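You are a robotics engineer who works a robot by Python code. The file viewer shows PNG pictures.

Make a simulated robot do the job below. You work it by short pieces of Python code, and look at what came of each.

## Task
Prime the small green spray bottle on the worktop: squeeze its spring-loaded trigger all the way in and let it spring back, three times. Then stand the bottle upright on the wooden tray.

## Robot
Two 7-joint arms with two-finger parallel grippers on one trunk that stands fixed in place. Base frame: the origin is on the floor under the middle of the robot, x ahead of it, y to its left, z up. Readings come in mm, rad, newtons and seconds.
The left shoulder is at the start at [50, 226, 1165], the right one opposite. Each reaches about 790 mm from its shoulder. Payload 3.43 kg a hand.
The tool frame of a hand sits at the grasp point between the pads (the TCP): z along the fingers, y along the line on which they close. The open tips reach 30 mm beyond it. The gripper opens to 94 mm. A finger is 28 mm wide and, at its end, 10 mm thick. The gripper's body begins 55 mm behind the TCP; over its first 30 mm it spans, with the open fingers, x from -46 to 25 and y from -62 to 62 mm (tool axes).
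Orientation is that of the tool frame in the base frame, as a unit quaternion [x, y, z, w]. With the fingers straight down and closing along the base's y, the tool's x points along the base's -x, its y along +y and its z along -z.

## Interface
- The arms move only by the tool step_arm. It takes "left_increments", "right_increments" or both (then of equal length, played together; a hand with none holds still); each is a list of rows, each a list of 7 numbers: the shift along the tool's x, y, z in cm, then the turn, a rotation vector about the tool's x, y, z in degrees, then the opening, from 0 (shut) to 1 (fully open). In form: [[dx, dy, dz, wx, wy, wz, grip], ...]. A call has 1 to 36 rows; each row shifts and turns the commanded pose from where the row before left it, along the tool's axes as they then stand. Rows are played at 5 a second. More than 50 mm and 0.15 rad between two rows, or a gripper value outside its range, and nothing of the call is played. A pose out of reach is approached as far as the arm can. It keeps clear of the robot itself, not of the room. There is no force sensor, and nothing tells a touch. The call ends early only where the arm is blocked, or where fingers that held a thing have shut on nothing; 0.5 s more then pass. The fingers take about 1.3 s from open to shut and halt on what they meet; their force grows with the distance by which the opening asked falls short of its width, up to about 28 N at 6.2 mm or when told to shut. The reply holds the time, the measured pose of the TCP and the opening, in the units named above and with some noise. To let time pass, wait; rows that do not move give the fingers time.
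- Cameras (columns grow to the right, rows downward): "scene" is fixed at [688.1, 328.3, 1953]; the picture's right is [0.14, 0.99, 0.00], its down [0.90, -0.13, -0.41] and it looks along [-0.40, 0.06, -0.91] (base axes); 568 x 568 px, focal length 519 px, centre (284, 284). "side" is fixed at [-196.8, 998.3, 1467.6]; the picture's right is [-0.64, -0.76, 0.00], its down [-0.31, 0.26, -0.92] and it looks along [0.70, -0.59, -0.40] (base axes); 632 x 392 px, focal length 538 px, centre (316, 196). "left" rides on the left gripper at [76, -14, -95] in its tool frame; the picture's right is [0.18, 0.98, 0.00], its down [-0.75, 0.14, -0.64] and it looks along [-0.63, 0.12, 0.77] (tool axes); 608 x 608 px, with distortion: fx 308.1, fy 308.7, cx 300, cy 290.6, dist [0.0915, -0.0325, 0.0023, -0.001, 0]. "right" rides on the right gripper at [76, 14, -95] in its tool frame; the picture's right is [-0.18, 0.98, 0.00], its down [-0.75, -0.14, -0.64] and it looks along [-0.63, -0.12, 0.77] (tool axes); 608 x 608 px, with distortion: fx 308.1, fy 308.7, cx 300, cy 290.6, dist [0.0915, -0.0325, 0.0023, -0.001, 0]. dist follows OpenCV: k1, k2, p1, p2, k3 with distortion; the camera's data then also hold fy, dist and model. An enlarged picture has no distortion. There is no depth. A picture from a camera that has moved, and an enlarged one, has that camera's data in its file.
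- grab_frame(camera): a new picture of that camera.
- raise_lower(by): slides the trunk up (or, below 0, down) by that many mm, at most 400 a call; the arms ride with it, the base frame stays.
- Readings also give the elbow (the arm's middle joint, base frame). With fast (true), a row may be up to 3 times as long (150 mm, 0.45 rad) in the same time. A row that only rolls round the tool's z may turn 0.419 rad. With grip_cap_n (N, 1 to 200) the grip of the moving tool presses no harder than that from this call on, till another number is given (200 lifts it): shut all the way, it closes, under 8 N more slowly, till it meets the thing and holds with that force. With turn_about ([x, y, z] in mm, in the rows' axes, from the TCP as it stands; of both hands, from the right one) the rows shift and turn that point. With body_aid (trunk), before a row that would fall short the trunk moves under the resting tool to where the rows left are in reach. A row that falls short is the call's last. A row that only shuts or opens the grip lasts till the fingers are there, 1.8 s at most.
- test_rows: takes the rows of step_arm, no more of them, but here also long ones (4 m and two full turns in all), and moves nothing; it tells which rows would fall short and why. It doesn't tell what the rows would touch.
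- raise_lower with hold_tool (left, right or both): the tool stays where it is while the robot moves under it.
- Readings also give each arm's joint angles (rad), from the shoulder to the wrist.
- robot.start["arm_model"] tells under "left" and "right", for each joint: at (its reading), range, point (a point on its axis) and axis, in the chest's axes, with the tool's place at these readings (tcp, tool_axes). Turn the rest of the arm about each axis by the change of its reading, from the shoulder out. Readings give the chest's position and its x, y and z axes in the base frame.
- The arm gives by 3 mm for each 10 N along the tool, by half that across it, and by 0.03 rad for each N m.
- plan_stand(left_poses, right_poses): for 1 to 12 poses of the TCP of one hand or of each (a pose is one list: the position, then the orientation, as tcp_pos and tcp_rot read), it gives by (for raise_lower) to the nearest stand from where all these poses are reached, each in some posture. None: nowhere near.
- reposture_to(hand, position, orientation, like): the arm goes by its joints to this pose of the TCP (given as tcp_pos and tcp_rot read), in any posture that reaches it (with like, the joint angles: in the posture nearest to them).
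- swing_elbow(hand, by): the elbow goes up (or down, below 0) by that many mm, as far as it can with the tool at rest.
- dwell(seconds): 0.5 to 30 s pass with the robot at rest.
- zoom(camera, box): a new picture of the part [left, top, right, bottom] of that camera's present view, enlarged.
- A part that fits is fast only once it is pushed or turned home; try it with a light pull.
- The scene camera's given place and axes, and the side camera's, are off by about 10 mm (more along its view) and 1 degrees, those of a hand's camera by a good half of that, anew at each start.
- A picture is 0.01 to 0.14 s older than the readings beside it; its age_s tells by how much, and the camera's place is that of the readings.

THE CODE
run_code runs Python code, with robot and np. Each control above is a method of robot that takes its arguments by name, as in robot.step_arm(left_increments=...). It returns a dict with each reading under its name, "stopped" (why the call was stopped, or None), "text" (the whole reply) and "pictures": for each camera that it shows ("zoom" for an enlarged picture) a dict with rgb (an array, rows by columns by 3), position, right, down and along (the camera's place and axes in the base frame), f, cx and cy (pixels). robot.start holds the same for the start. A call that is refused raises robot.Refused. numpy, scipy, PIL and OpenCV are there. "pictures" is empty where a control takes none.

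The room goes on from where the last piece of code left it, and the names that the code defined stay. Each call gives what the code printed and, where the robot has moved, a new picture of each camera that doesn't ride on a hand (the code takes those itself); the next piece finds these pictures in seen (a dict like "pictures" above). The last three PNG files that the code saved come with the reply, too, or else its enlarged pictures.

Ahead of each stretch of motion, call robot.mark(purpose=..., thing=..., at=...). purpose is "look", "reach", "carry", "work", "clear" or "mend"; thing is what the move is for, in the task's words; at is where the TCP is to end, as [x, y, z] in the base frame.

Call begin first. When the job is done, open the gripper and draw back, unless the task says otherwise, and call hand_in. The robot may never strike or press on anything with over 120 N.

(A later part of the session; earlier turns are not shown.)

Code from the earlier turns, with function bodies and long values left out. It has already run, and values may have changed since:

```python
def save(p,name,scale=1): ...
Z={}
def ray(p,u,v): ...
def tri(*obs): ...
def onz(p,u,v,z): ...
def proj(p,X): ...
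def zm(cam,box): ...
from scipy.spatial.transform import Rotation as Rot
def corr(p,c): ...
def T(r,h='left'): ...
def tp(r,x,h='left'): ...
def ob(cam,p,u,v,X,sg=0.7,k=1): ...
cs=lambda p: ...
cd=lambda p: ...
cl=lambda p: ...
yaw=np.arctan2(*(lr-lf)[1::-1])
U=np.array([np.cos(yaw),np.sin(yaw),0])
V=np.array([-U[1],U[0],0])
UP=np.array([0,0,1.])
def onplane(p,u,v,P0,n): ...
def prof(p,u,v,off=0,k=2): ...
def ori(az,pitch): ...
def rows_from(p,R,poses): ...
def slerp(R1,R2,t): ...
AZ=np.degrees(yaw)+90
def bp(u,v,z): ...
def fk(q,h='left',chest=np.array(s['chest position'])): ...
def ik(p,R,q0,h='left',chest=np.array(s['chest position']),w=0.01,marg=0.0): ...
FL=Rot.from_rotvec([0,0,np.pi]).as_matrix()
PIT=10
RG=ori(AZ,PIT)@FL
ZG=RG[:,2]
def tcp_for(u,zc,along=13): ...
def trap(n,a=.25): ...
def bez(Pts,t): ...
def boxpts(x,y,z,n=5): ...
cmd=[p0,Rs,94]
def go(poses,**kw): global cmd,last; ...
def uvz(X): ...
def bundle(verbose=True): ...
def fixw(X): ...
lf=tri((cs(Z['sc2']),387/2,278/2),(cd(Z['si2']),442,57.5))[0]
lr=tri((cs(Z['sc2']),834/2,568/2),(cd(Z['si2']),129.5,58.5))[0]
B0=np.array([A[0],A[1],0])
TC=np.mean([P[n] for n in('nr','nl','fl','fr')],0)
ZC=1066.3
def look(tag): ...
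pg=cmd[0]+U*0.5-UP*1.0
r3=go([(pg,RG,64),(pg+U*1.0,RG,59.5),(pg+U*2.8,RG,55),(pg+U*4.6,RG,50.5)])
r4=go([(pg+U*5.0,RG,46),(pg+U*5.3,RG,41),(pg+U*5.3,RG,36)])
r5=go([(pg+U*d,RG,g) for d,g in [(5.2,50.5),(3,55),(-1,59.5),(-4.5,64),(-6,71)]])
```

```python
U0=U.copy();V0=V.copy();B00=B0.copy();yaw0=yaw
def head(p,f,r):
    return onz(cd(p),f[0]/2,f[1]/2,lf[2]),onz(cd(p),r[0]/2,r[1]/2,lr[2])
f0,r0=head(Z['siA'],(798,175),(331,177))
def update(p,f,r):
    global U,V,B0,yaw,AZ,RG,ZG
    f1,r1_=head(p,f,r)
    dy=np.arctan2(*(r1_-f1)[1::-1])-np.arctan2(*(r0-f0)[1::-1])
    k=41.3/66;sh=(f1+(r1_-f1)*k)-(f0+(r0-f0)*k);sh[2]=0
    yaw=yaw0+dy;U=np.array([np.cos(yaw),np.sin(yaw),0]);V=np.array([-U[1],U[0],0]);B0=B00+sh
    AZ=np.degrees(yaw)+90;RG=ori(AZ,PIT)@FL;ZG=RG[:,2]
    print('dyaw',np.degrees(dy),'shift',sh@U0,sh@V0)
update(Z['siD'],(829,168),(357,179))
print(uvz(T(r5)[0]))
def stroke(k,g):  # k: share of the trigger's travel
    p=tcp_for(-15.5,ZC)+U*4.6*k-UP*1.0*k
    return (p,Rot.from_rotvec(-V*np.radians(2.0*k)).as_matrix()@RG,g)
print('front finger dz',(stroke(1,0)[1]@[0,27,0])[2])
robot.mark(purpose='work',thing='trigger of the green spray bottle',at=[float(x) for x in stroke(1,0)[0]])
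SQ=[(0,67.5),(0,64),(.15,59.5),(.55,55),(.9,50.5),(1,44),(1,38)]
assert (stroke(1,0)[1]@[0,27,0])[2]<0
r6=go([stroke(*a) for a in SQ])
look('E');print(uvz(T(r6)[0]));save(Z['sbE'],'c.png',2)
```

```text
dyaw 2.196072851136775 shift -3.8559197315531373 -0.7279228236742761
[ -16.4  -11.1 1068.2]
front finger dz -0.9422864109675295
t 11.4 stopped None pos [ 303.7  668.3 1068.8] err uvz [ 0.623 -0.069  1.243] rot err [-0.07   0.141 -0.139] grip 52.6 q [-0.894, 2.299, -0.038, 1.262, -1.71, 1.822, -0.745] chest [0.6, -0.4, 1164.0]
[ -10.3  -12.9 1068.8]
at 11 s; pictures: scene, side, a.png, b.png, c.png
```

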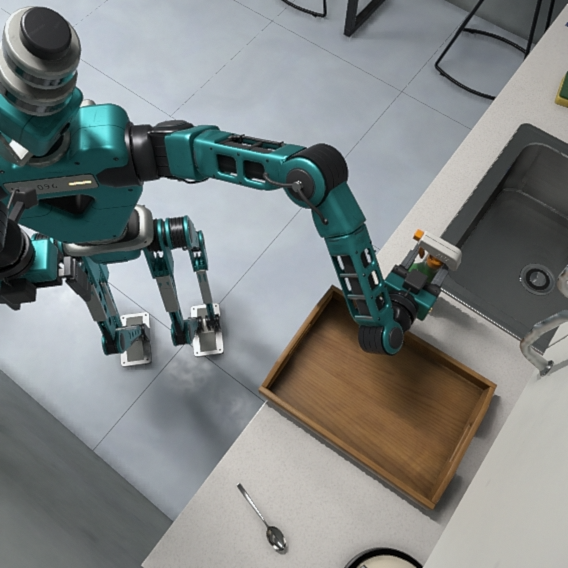

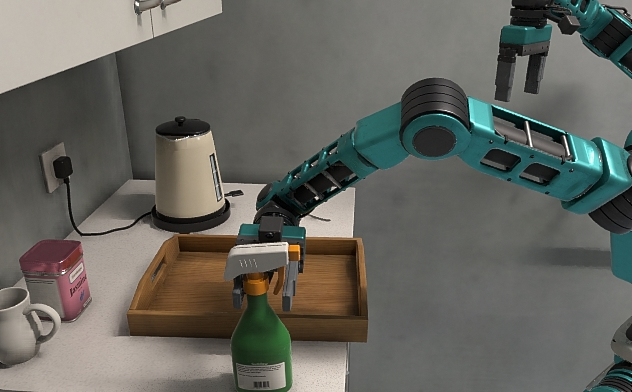

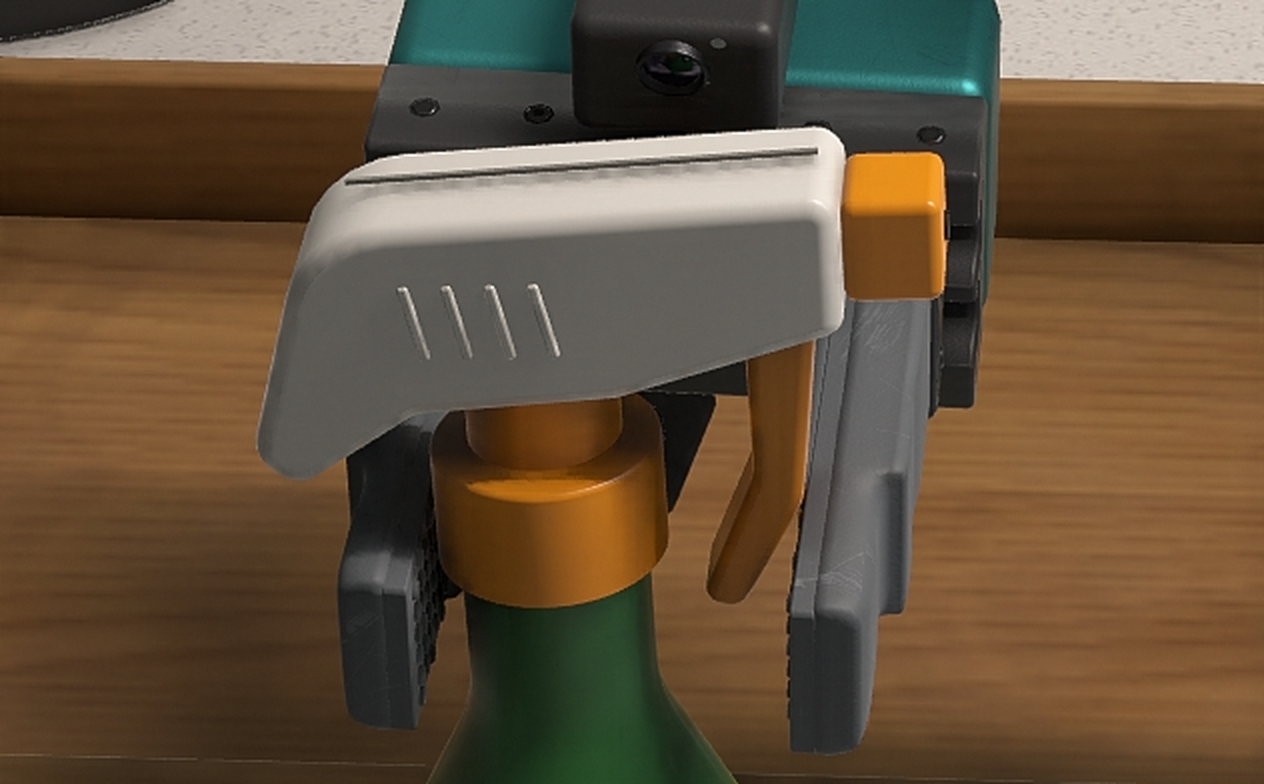

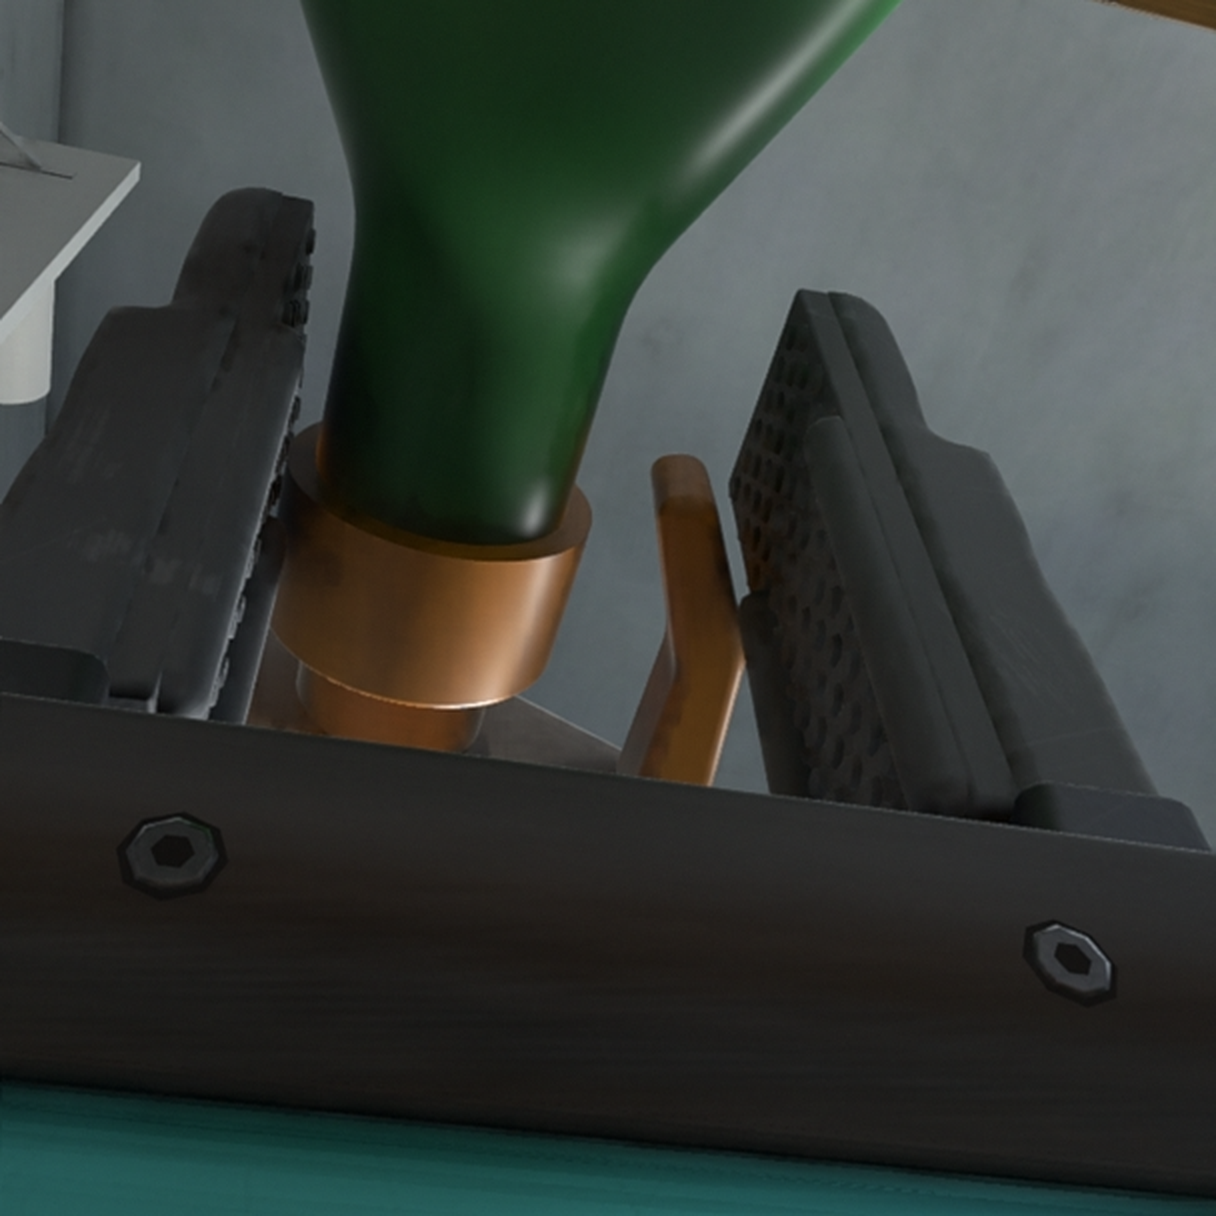

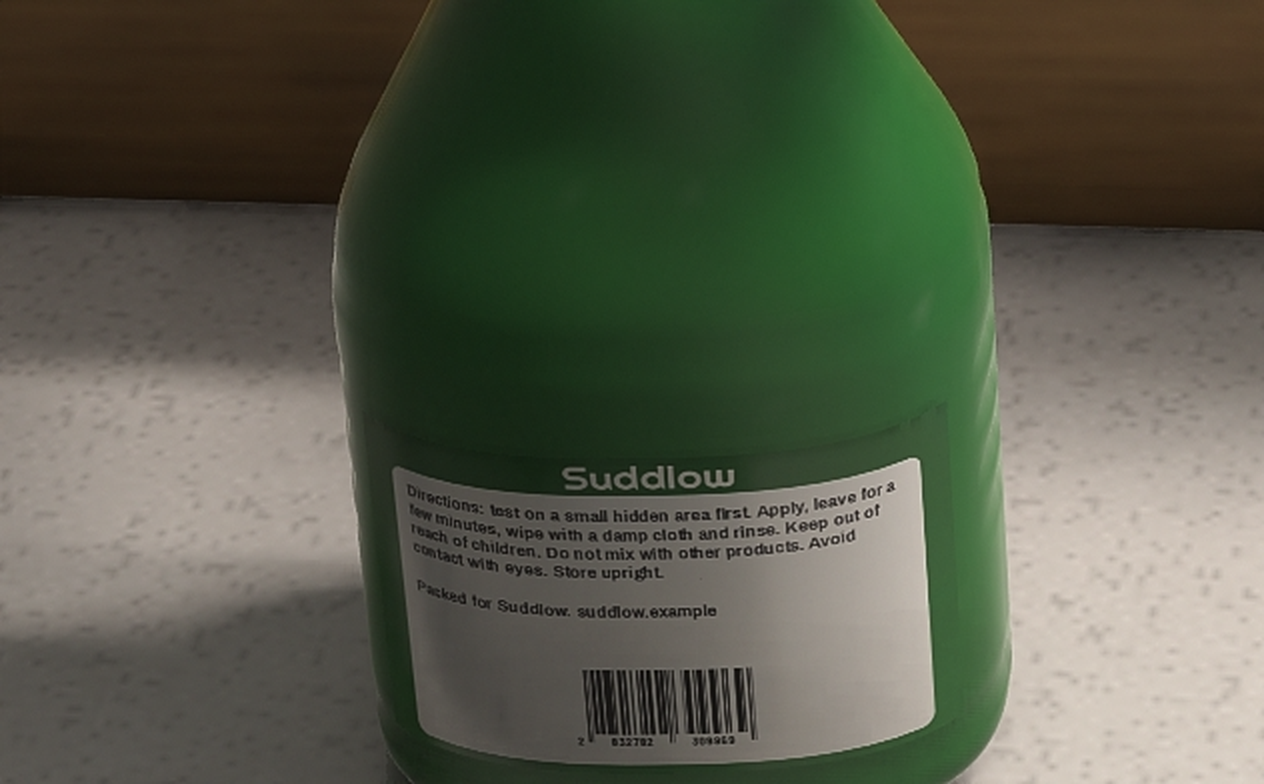

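```python
def release(gend=71):
    out=[]
    for k,g in [(1,50.5),(.8,55),(.45,59.5),(.1,64),(0,gend)]:
        p,R,g=stroke(k,g);out.append((p-U*1.8*(1-k),R,g))
    return out
rl=release()
robot.mark(purpose='work',thing='trigger of the green spray bottle',at=[float(x) for x in rl[-1][0]])
r7=go(rl)
look('F');print(uvz(T(r7)[0]));Z['scF']=zm('scene',[375,215,475,315]);save(Z['scF'],'c.png',2)
```

```text
t 13.0 stopped None pos [ 300.3  661.9 1069.9] err uvz [ 0.011 -1.9    1.343] rot err [ 0.091 -0.056  0.048] grip 71.3 q [-0.869, 2.299, -0.051, 1.299, -1.707, 1.834, -0.763] chest [0.6, -0.4, 1164.0]
[ -17.3  -14.7 1069.9]
at 13 s; pictures: scene, side, a.png, b.png, c.png
```

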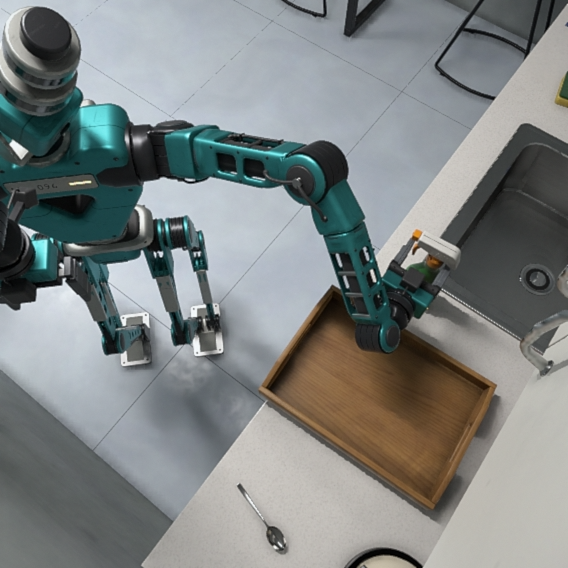

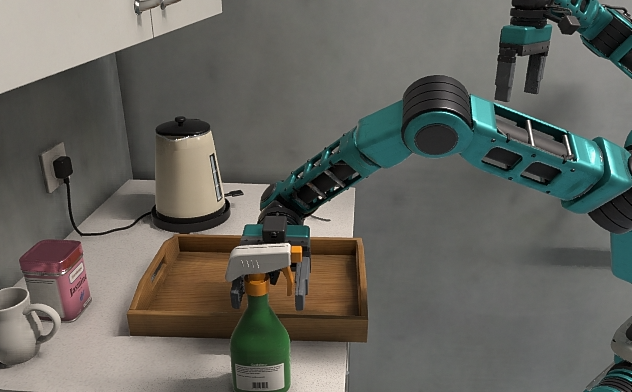

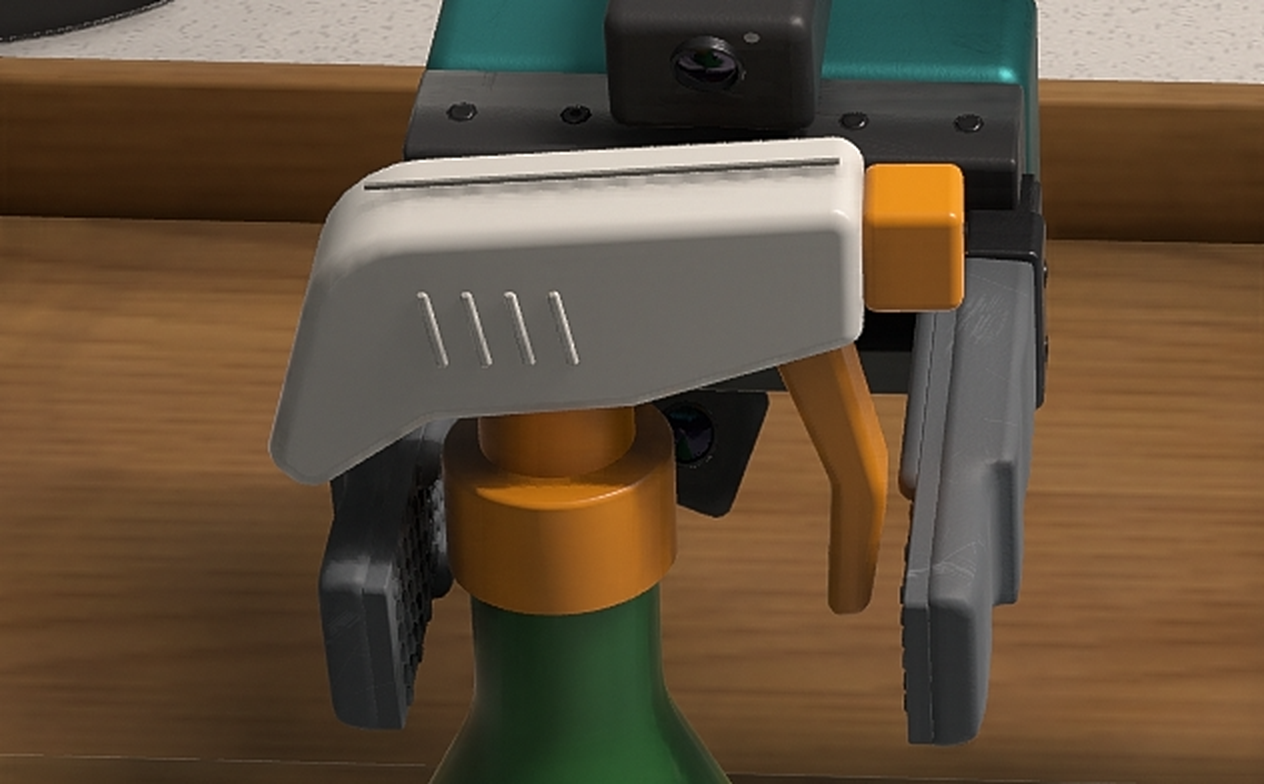

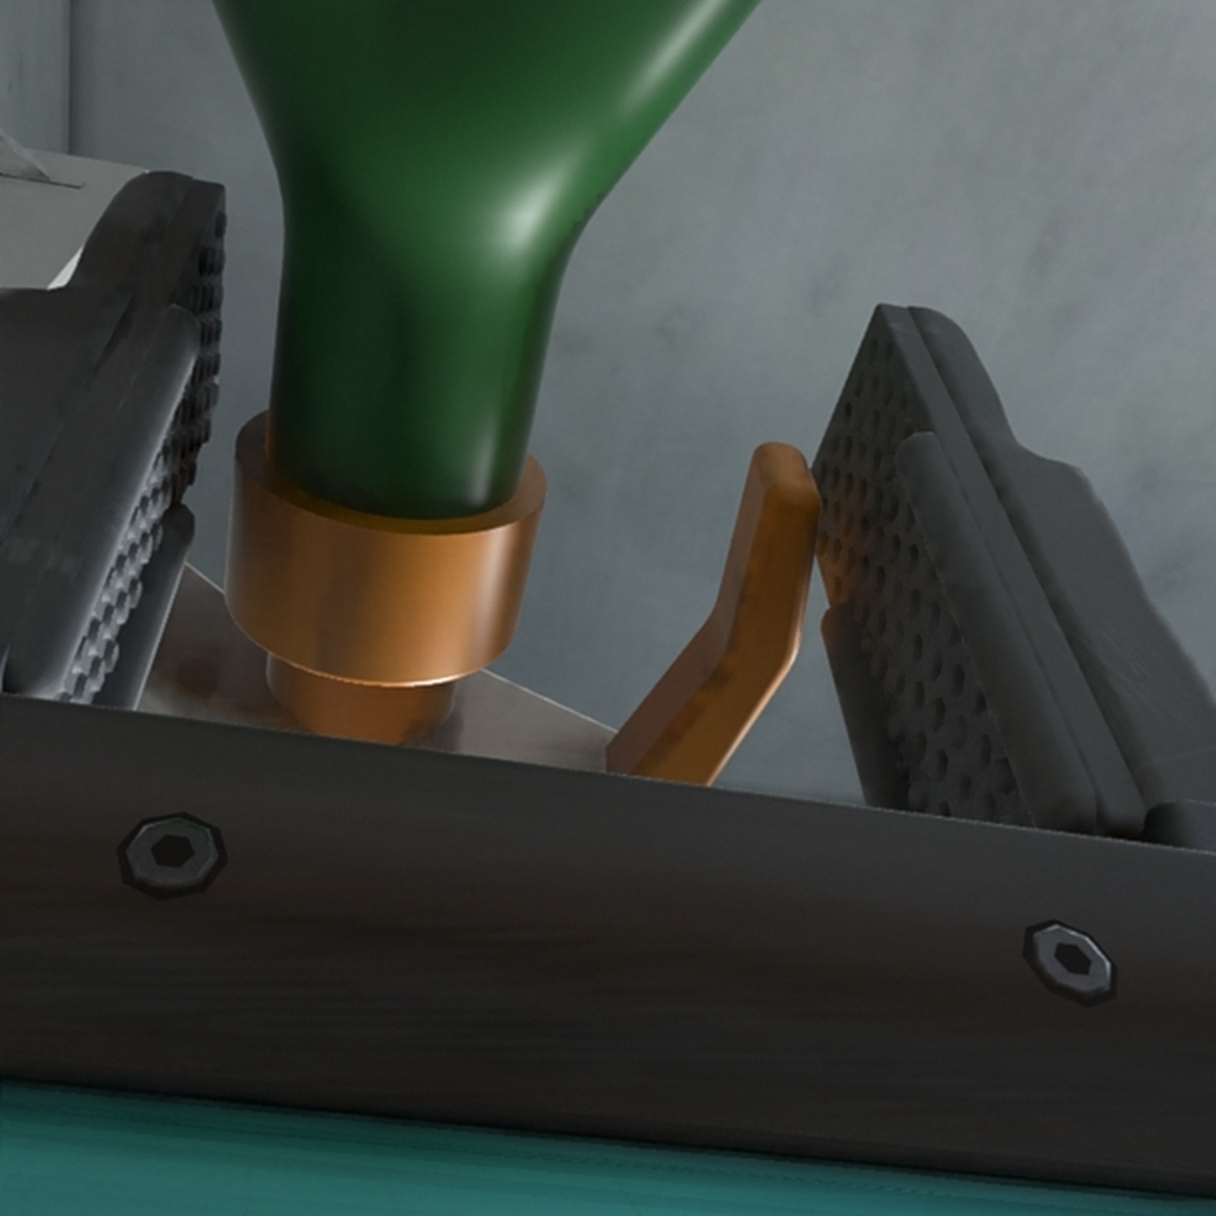

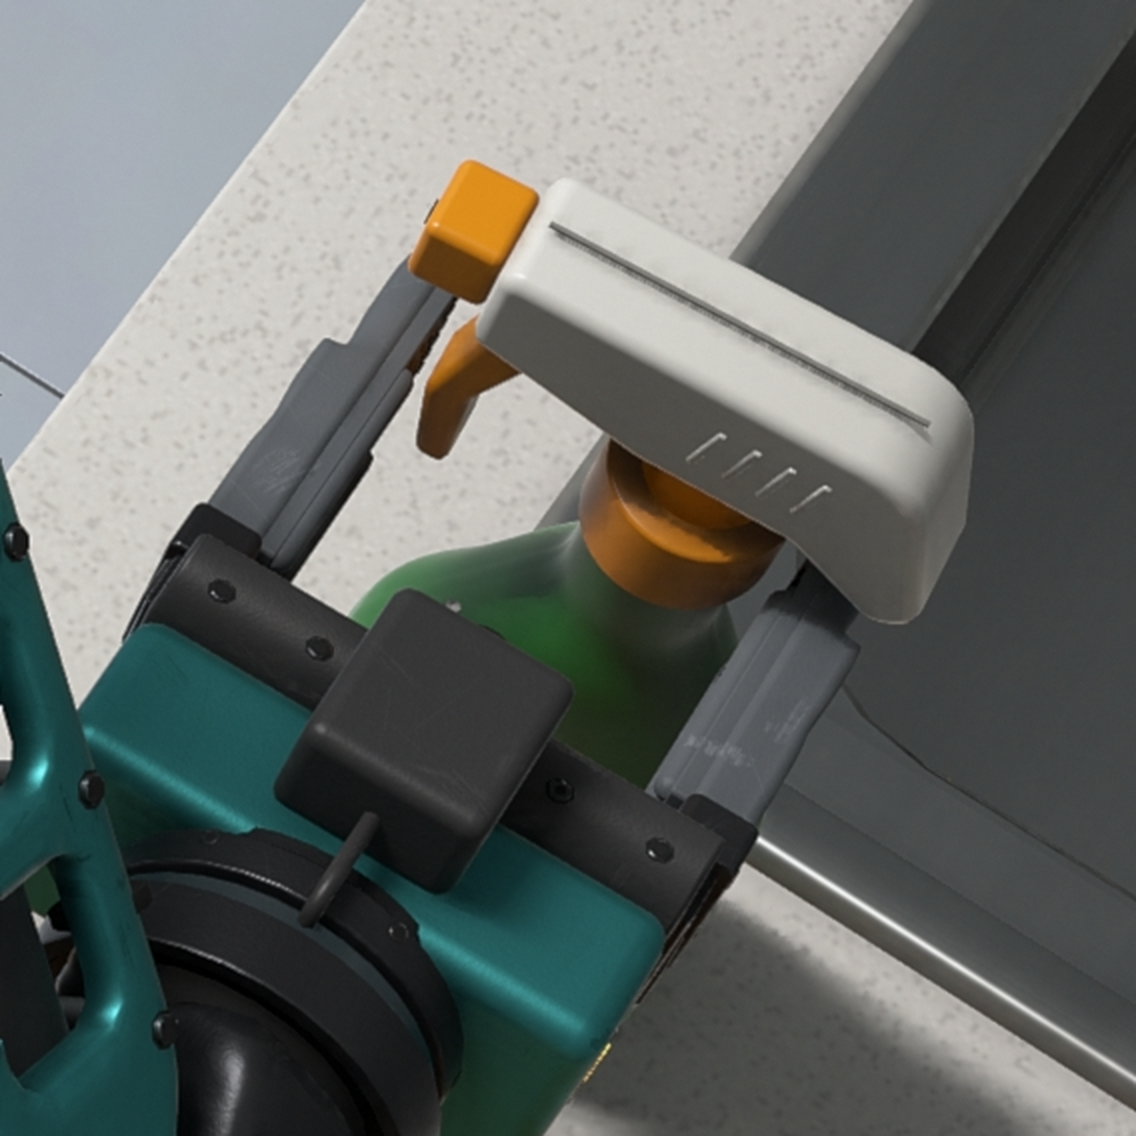

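```python
update(Z['siF'],(839,160),(365,186))
print(uvz(T(r7)[0]))
sq=[stroke(*a) for a in SQ]
t=robot.test_rows(left_increments=rows_from(cmd[0],cmd[1],sq))['text'];print(t)
if 'every row' in t:
    robot.mark(purpose='work',thing='trigger of the green spray bottle',at=[float(x) for x in sq[-1][0]])
    r8=go(sq)
    look('G');print(uvz(T(r8)[0]));save(Z['sbG'],'c.png',2)
```

```text
dyaw 5.894758050217307 shift -5.199023798424301 -0.47282597142018934
[ -16.9  -13.9 1069.9]
every row is in reach
t 15.2 stopped None pos [ 304.3  667.6 1069.1] err uvz [ 0.956 -0.677  1.543] rot err [ 0.263  0.232 -0.219] grip 50.4 q [-0.934, 2.304, -0.021, 1.201, -1.667, 1.85, -0.756] chest [0.6, -0.4, 1164.0]
[  -9.9  -13.5 1069.1]
at 15 s; pictures: scene, side, a.png, b.png, c.png
```

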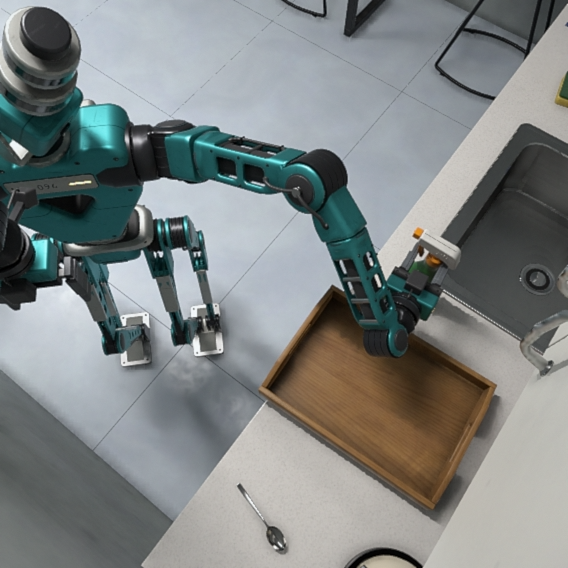

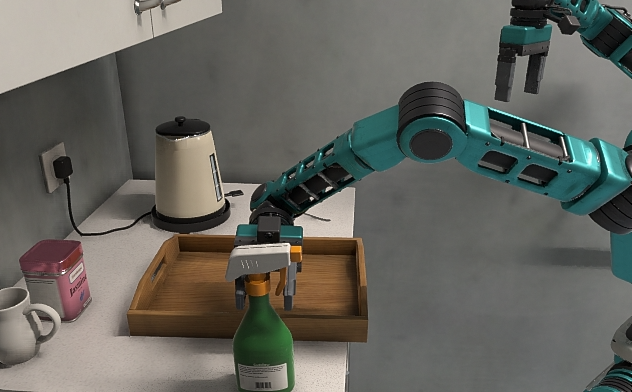

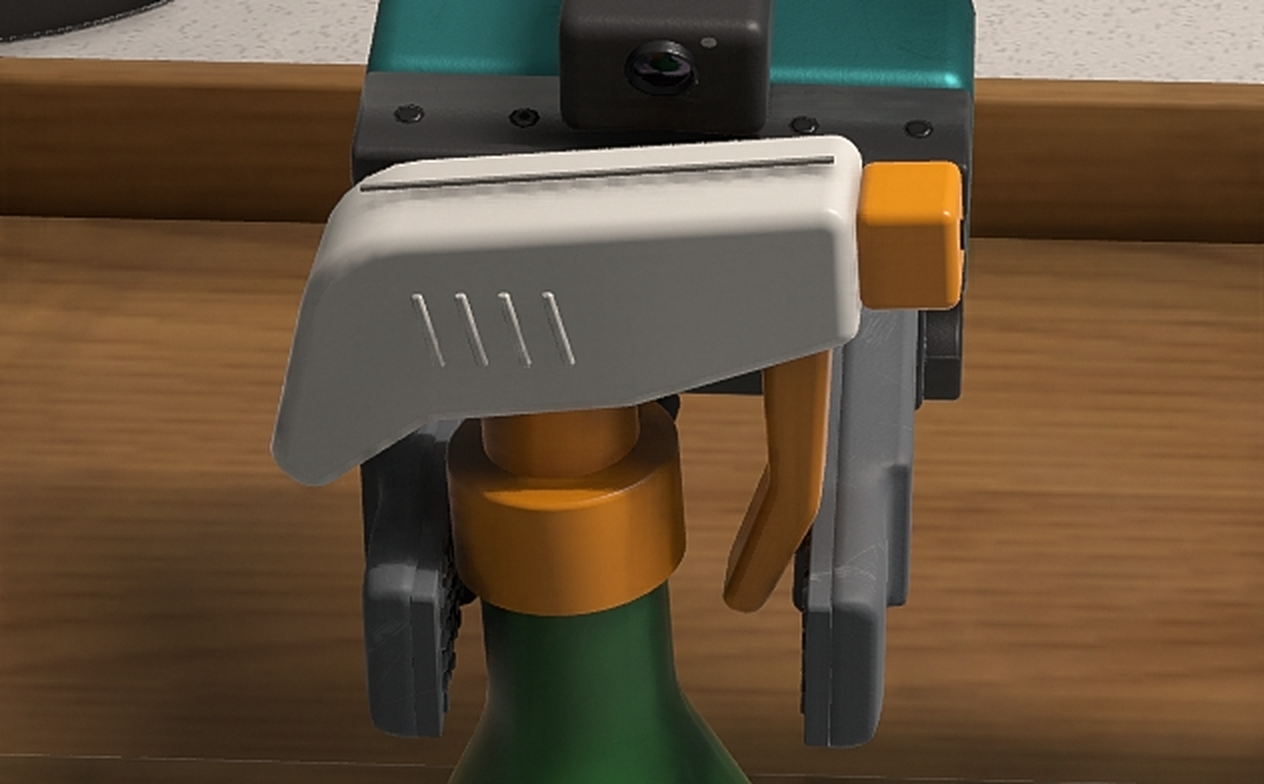

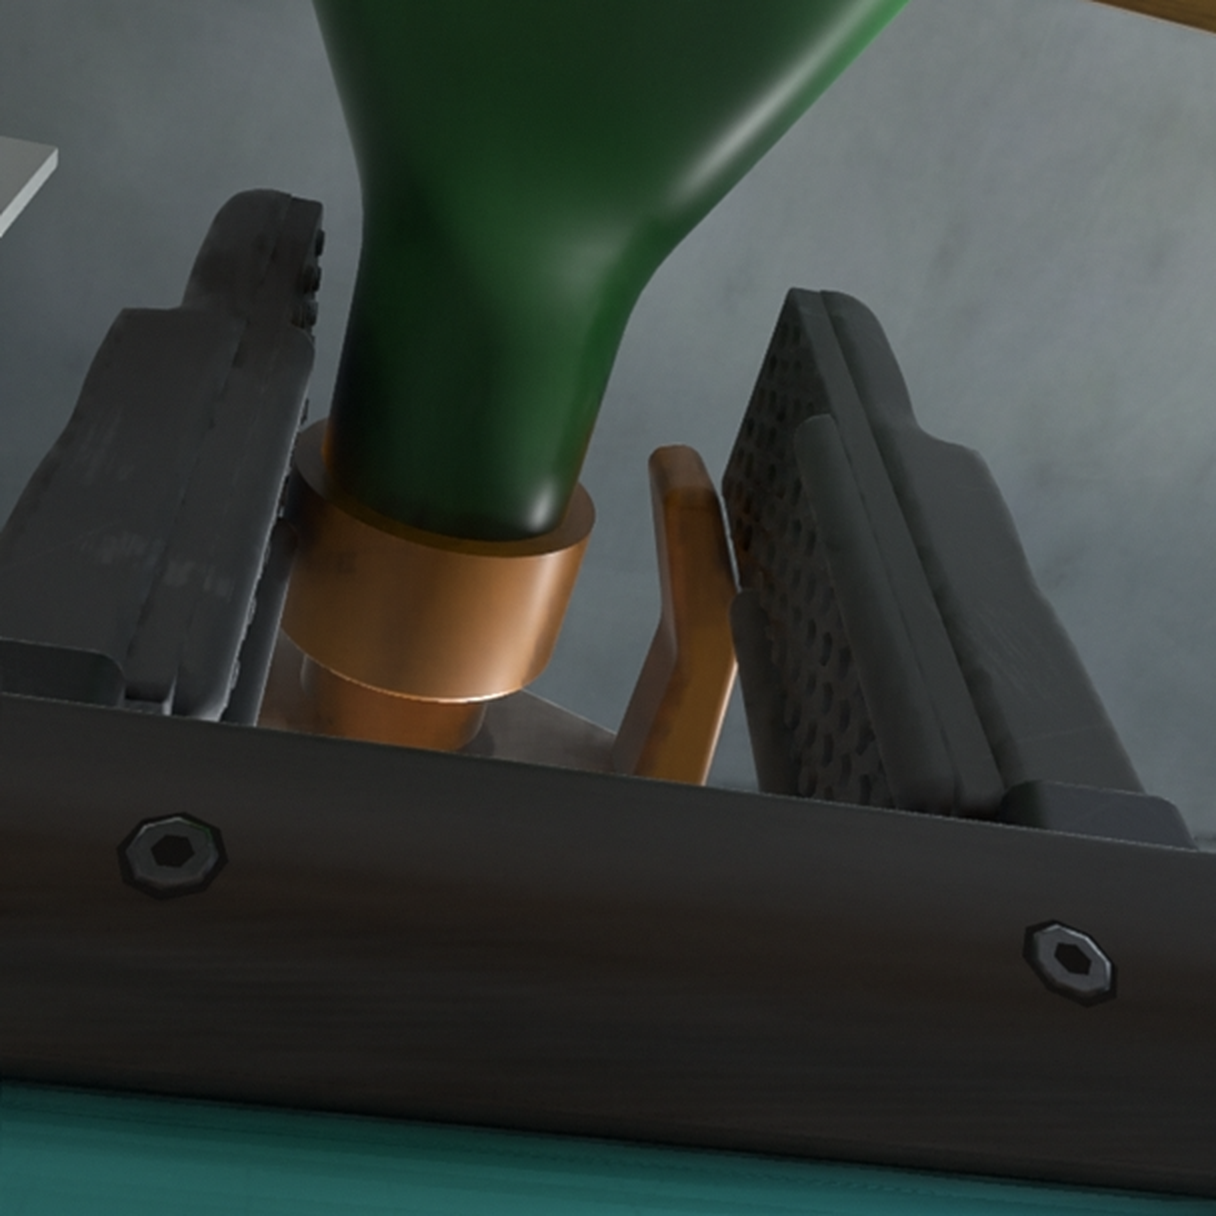

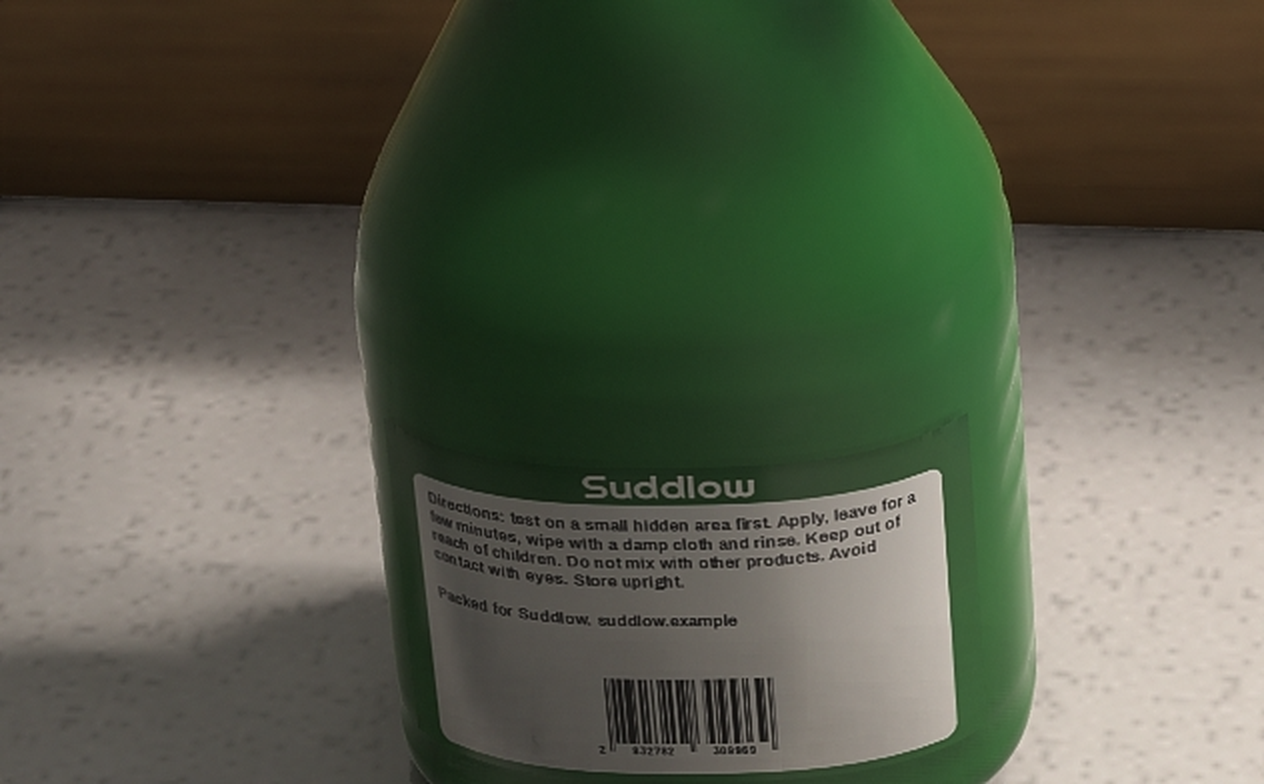

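```python
rl=[]
for k,g in [(1,49),(.8,54),(.45,59),(.1,64),(0,71)]:
    p,R,g=stroke(k,g);rl.append((p-U*3.5*(1-k),R,g))
robot.mark(purpose='work',thing='trigger of the green spray bottle',at=[float(x) for x in rl[-1][0]])
r9=go(rl)
look('H');print(uvz(T(r9)[0]));Z['scH']=zm('scene',[375,215,475,315]);save(Z['scH'],'c.png',2)
```

```text
t 16.7 stopped None pos [ 298.6  661.4 1070. ] err uvz [ 0.651 -0.137  1.443] rot err [-0.026  0.001 -0.182] grip 71.1 q [-0.911, 2.304, -0.031, 1.236, -1.66, 1.868, -0.768] chest [0.6, -0.3, 1164.0]
[ -18.3  -12.9 1070. ]
at 17 s; pictures: scene, side, a.png, b.png, c.png
```

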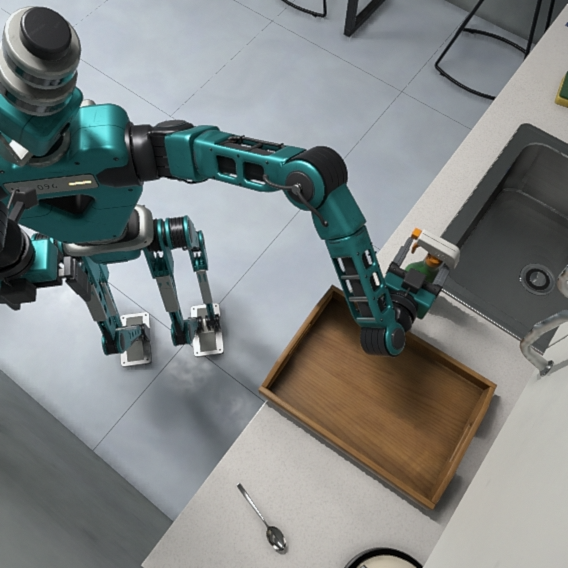

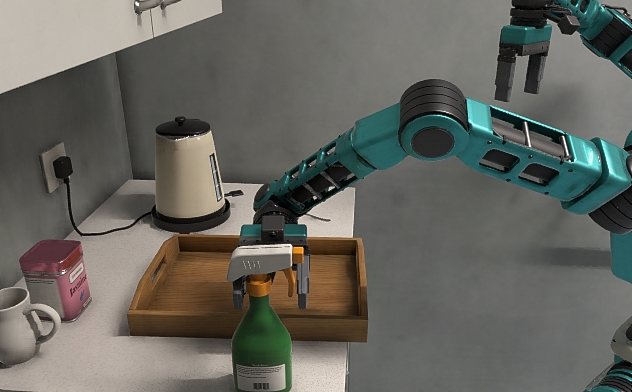

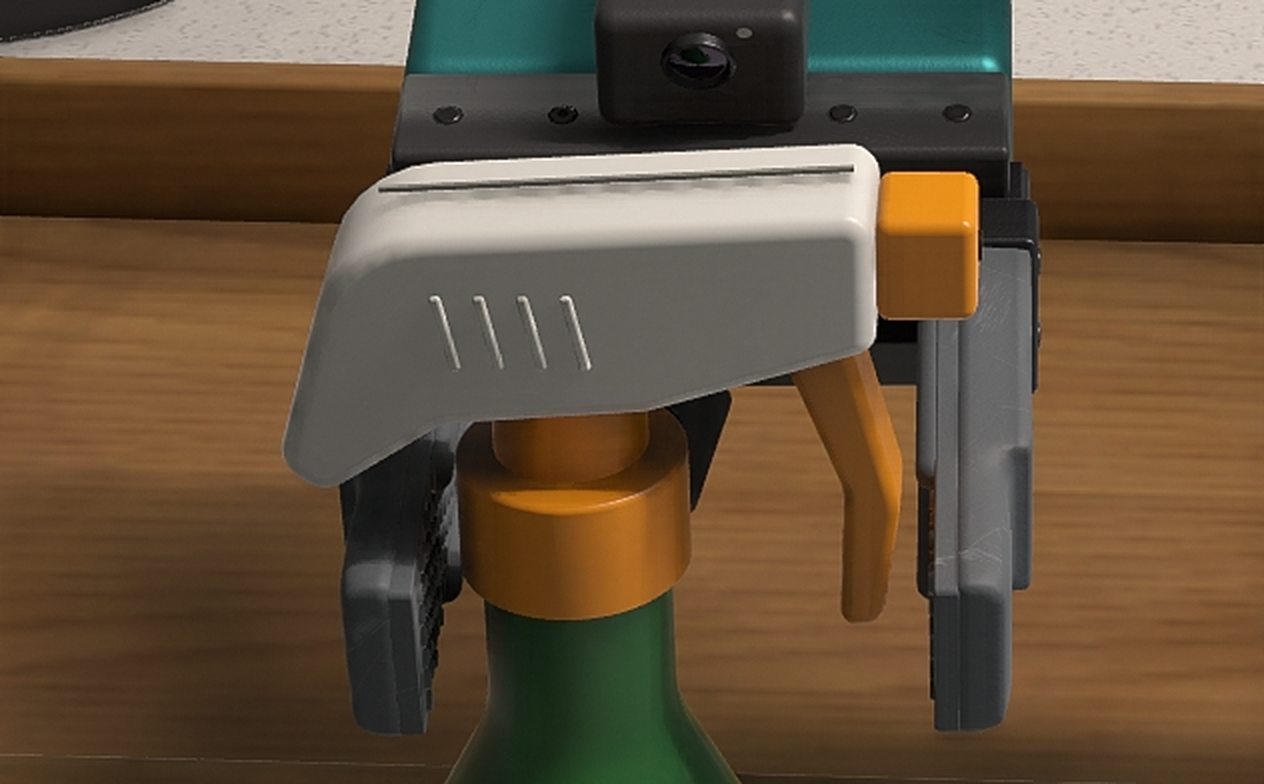

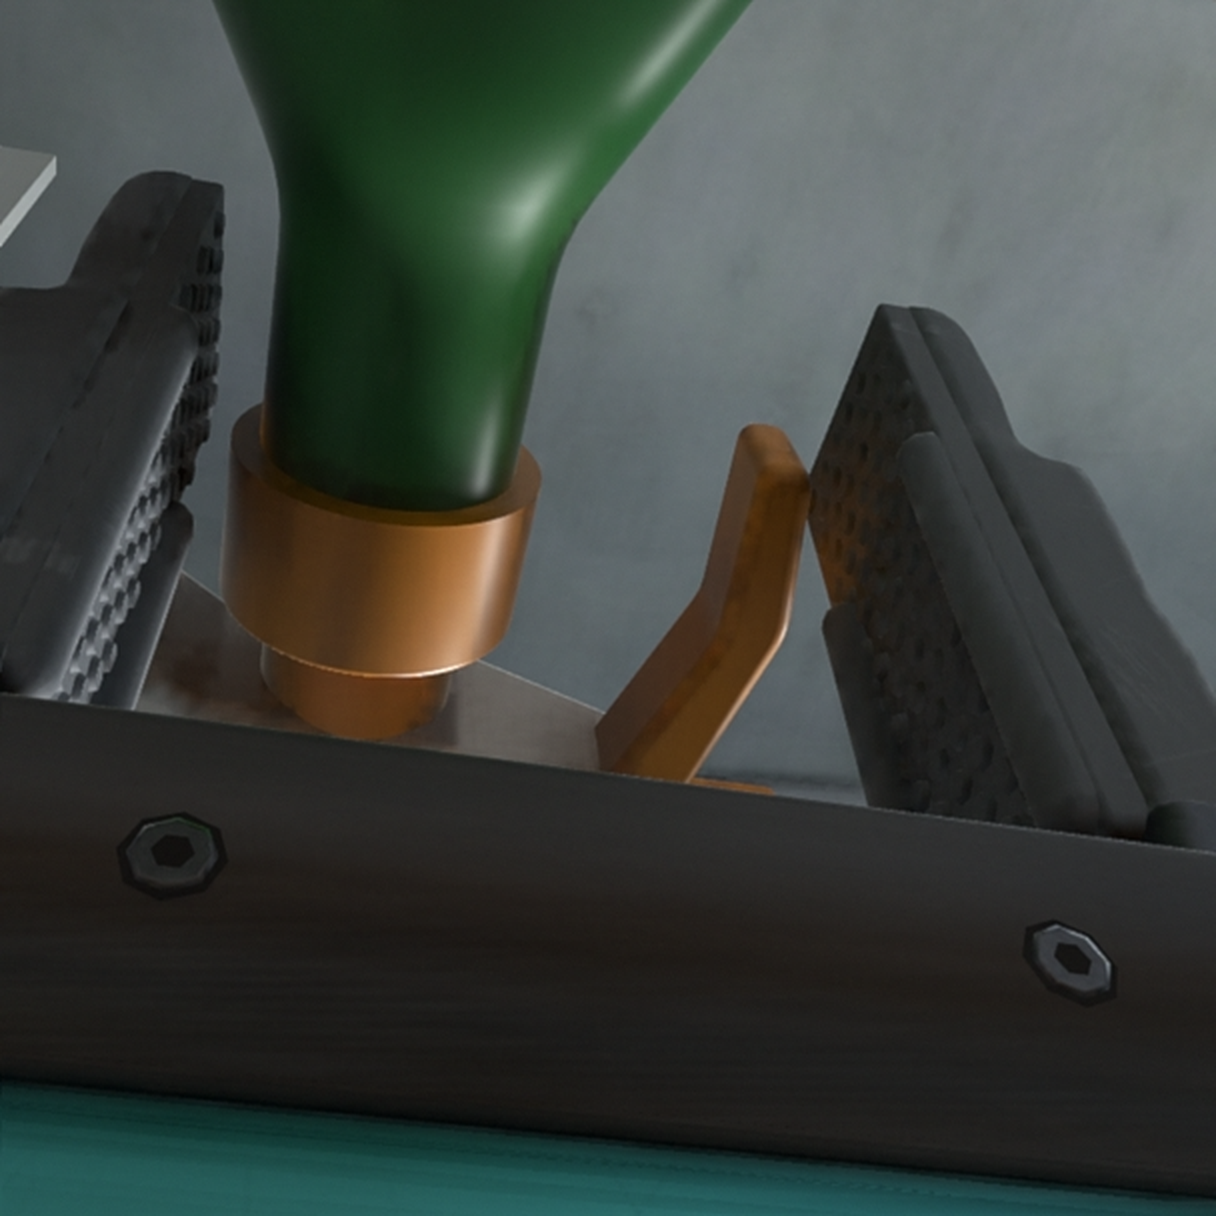

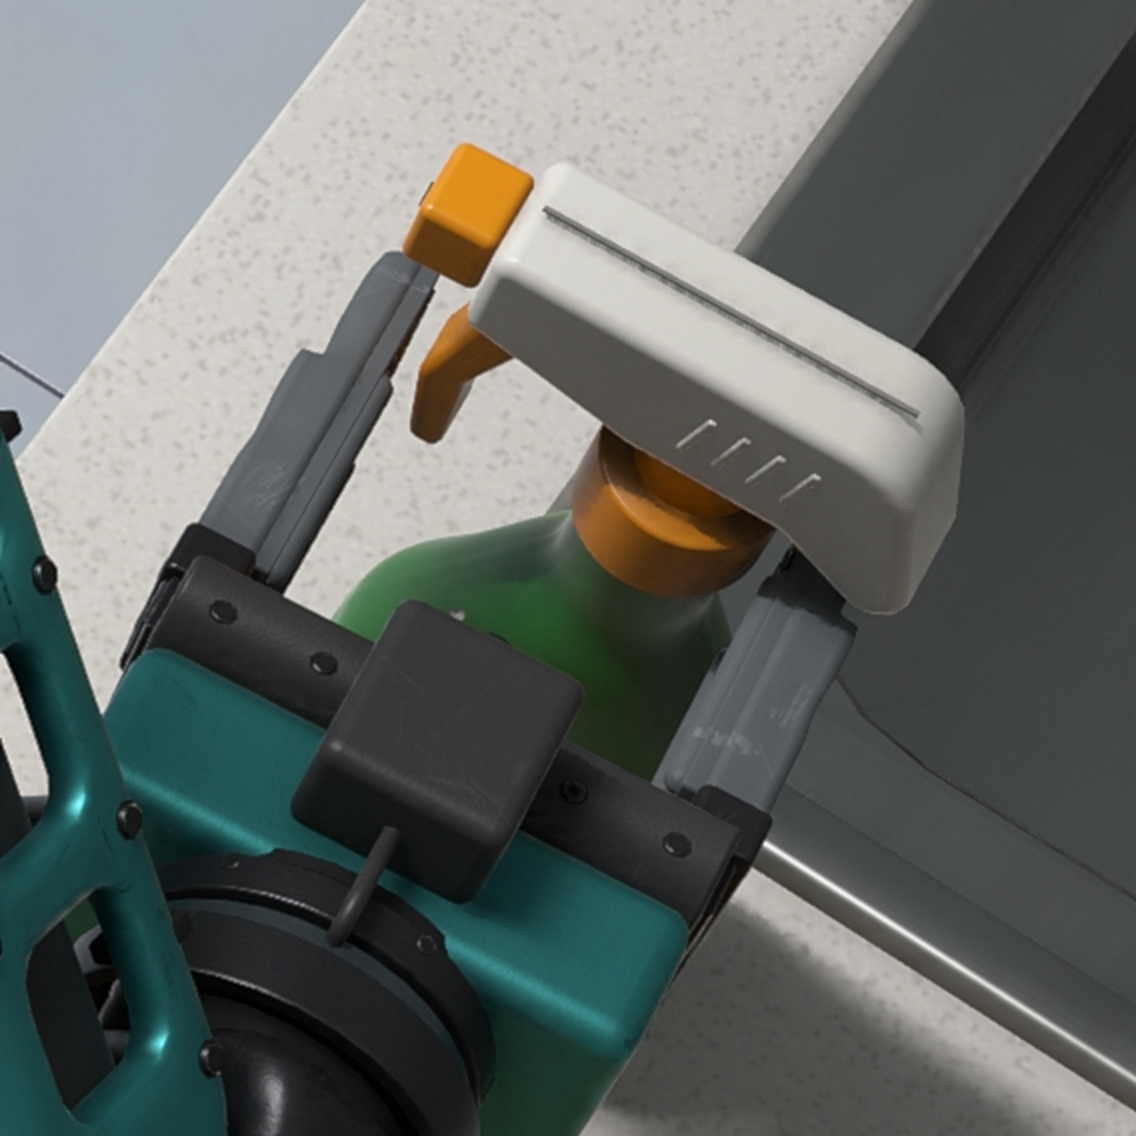

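```python
update(Z['siH'],(854,168),(379,189))
print('check',uvz(tri((cs(Z['scH']),544/2,210/2),(cd(Z['siH']),427,84))[0]),uvz(tri((cs(Z['scH']),918/2,414/2),(cd(Z['siH']),189.5,94.5))[0]))
print(uvz(T(r9)[0]))
cmd[0]=cmd[0]+UP*1.4+U*0.5
pc=tcp_for(-0.3,1069.8,15.5)
a=cmd[0].copy();Ra=cmd[1];b=pc-V*33
back=a+V*((b-a)@V)
pz=[(a+(back-a)*.2,Ra,71),(a+(back-a)*.55,Ra,71),(a+(back-a)*.88,Ra,71),(back+(b-back)*.2-V*2,slerp(Ra,RG,.3),60),(back+(b-back)*.6-V*3,slerp(Ra,RG,.7),48),(back+(b-back)*.92-V*2,RG,41),(b,RG,41)]
# dry run of all that follows
R2=ori(90,PIT)@FL;pe=np.array([TC[0],TC[1],1069.8+9.5])-R2[:,2]*15.5
full=pz+[(pc,RG,41),(pc+UP*70,RG,30),((pc+pe)/2+UP*70,slerp(RG,R2,.5),30),(pe+UP*50,R2,30),(pe,R2,30),(pe-R2[:,2]*60,R2,45),(pe-R2[:,2]*90+UP*100,R2,45)]
t=robot.test_rows(left_increments=rows_from(cmd[0],cmd[1],full))['text'];print(t)
if 'every row' in t:
    robot.mark(purpose='reach',thing='green spray bottle',at=[float(x) for x in pc])
    r10=go(pz);look('I');print(uvz(T(r10)[0]));Z['scI']=zm('scene',[375,215,475,315]);save(Z['scI'],'c.png',2)
```

```text
dyaw 4.6518068031271245 shift -7.493080802350366 0.7003401753844892
check [ -41.4   -0.4 1134.9] [  24.6    0.5 1131.6]
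[ -15.9  -14.7 1070. ]
every row is in reach
t 18.4 stopped None pos [ 334.5  652.2 1072.2] err uvz [ 0.55   0.205 -0.292] rot err [-0.063  0.171  0.165] grip 40.9 q [-1.016, 2.375, 0.038, 1.117, -1.618, 1.868, -0.833] chest [0.5, -0.4, 1164.0]
[   0.2  -48.1 1072.2]
at 18 s; pictures: scene, side, a.png, b.png, c.png
```

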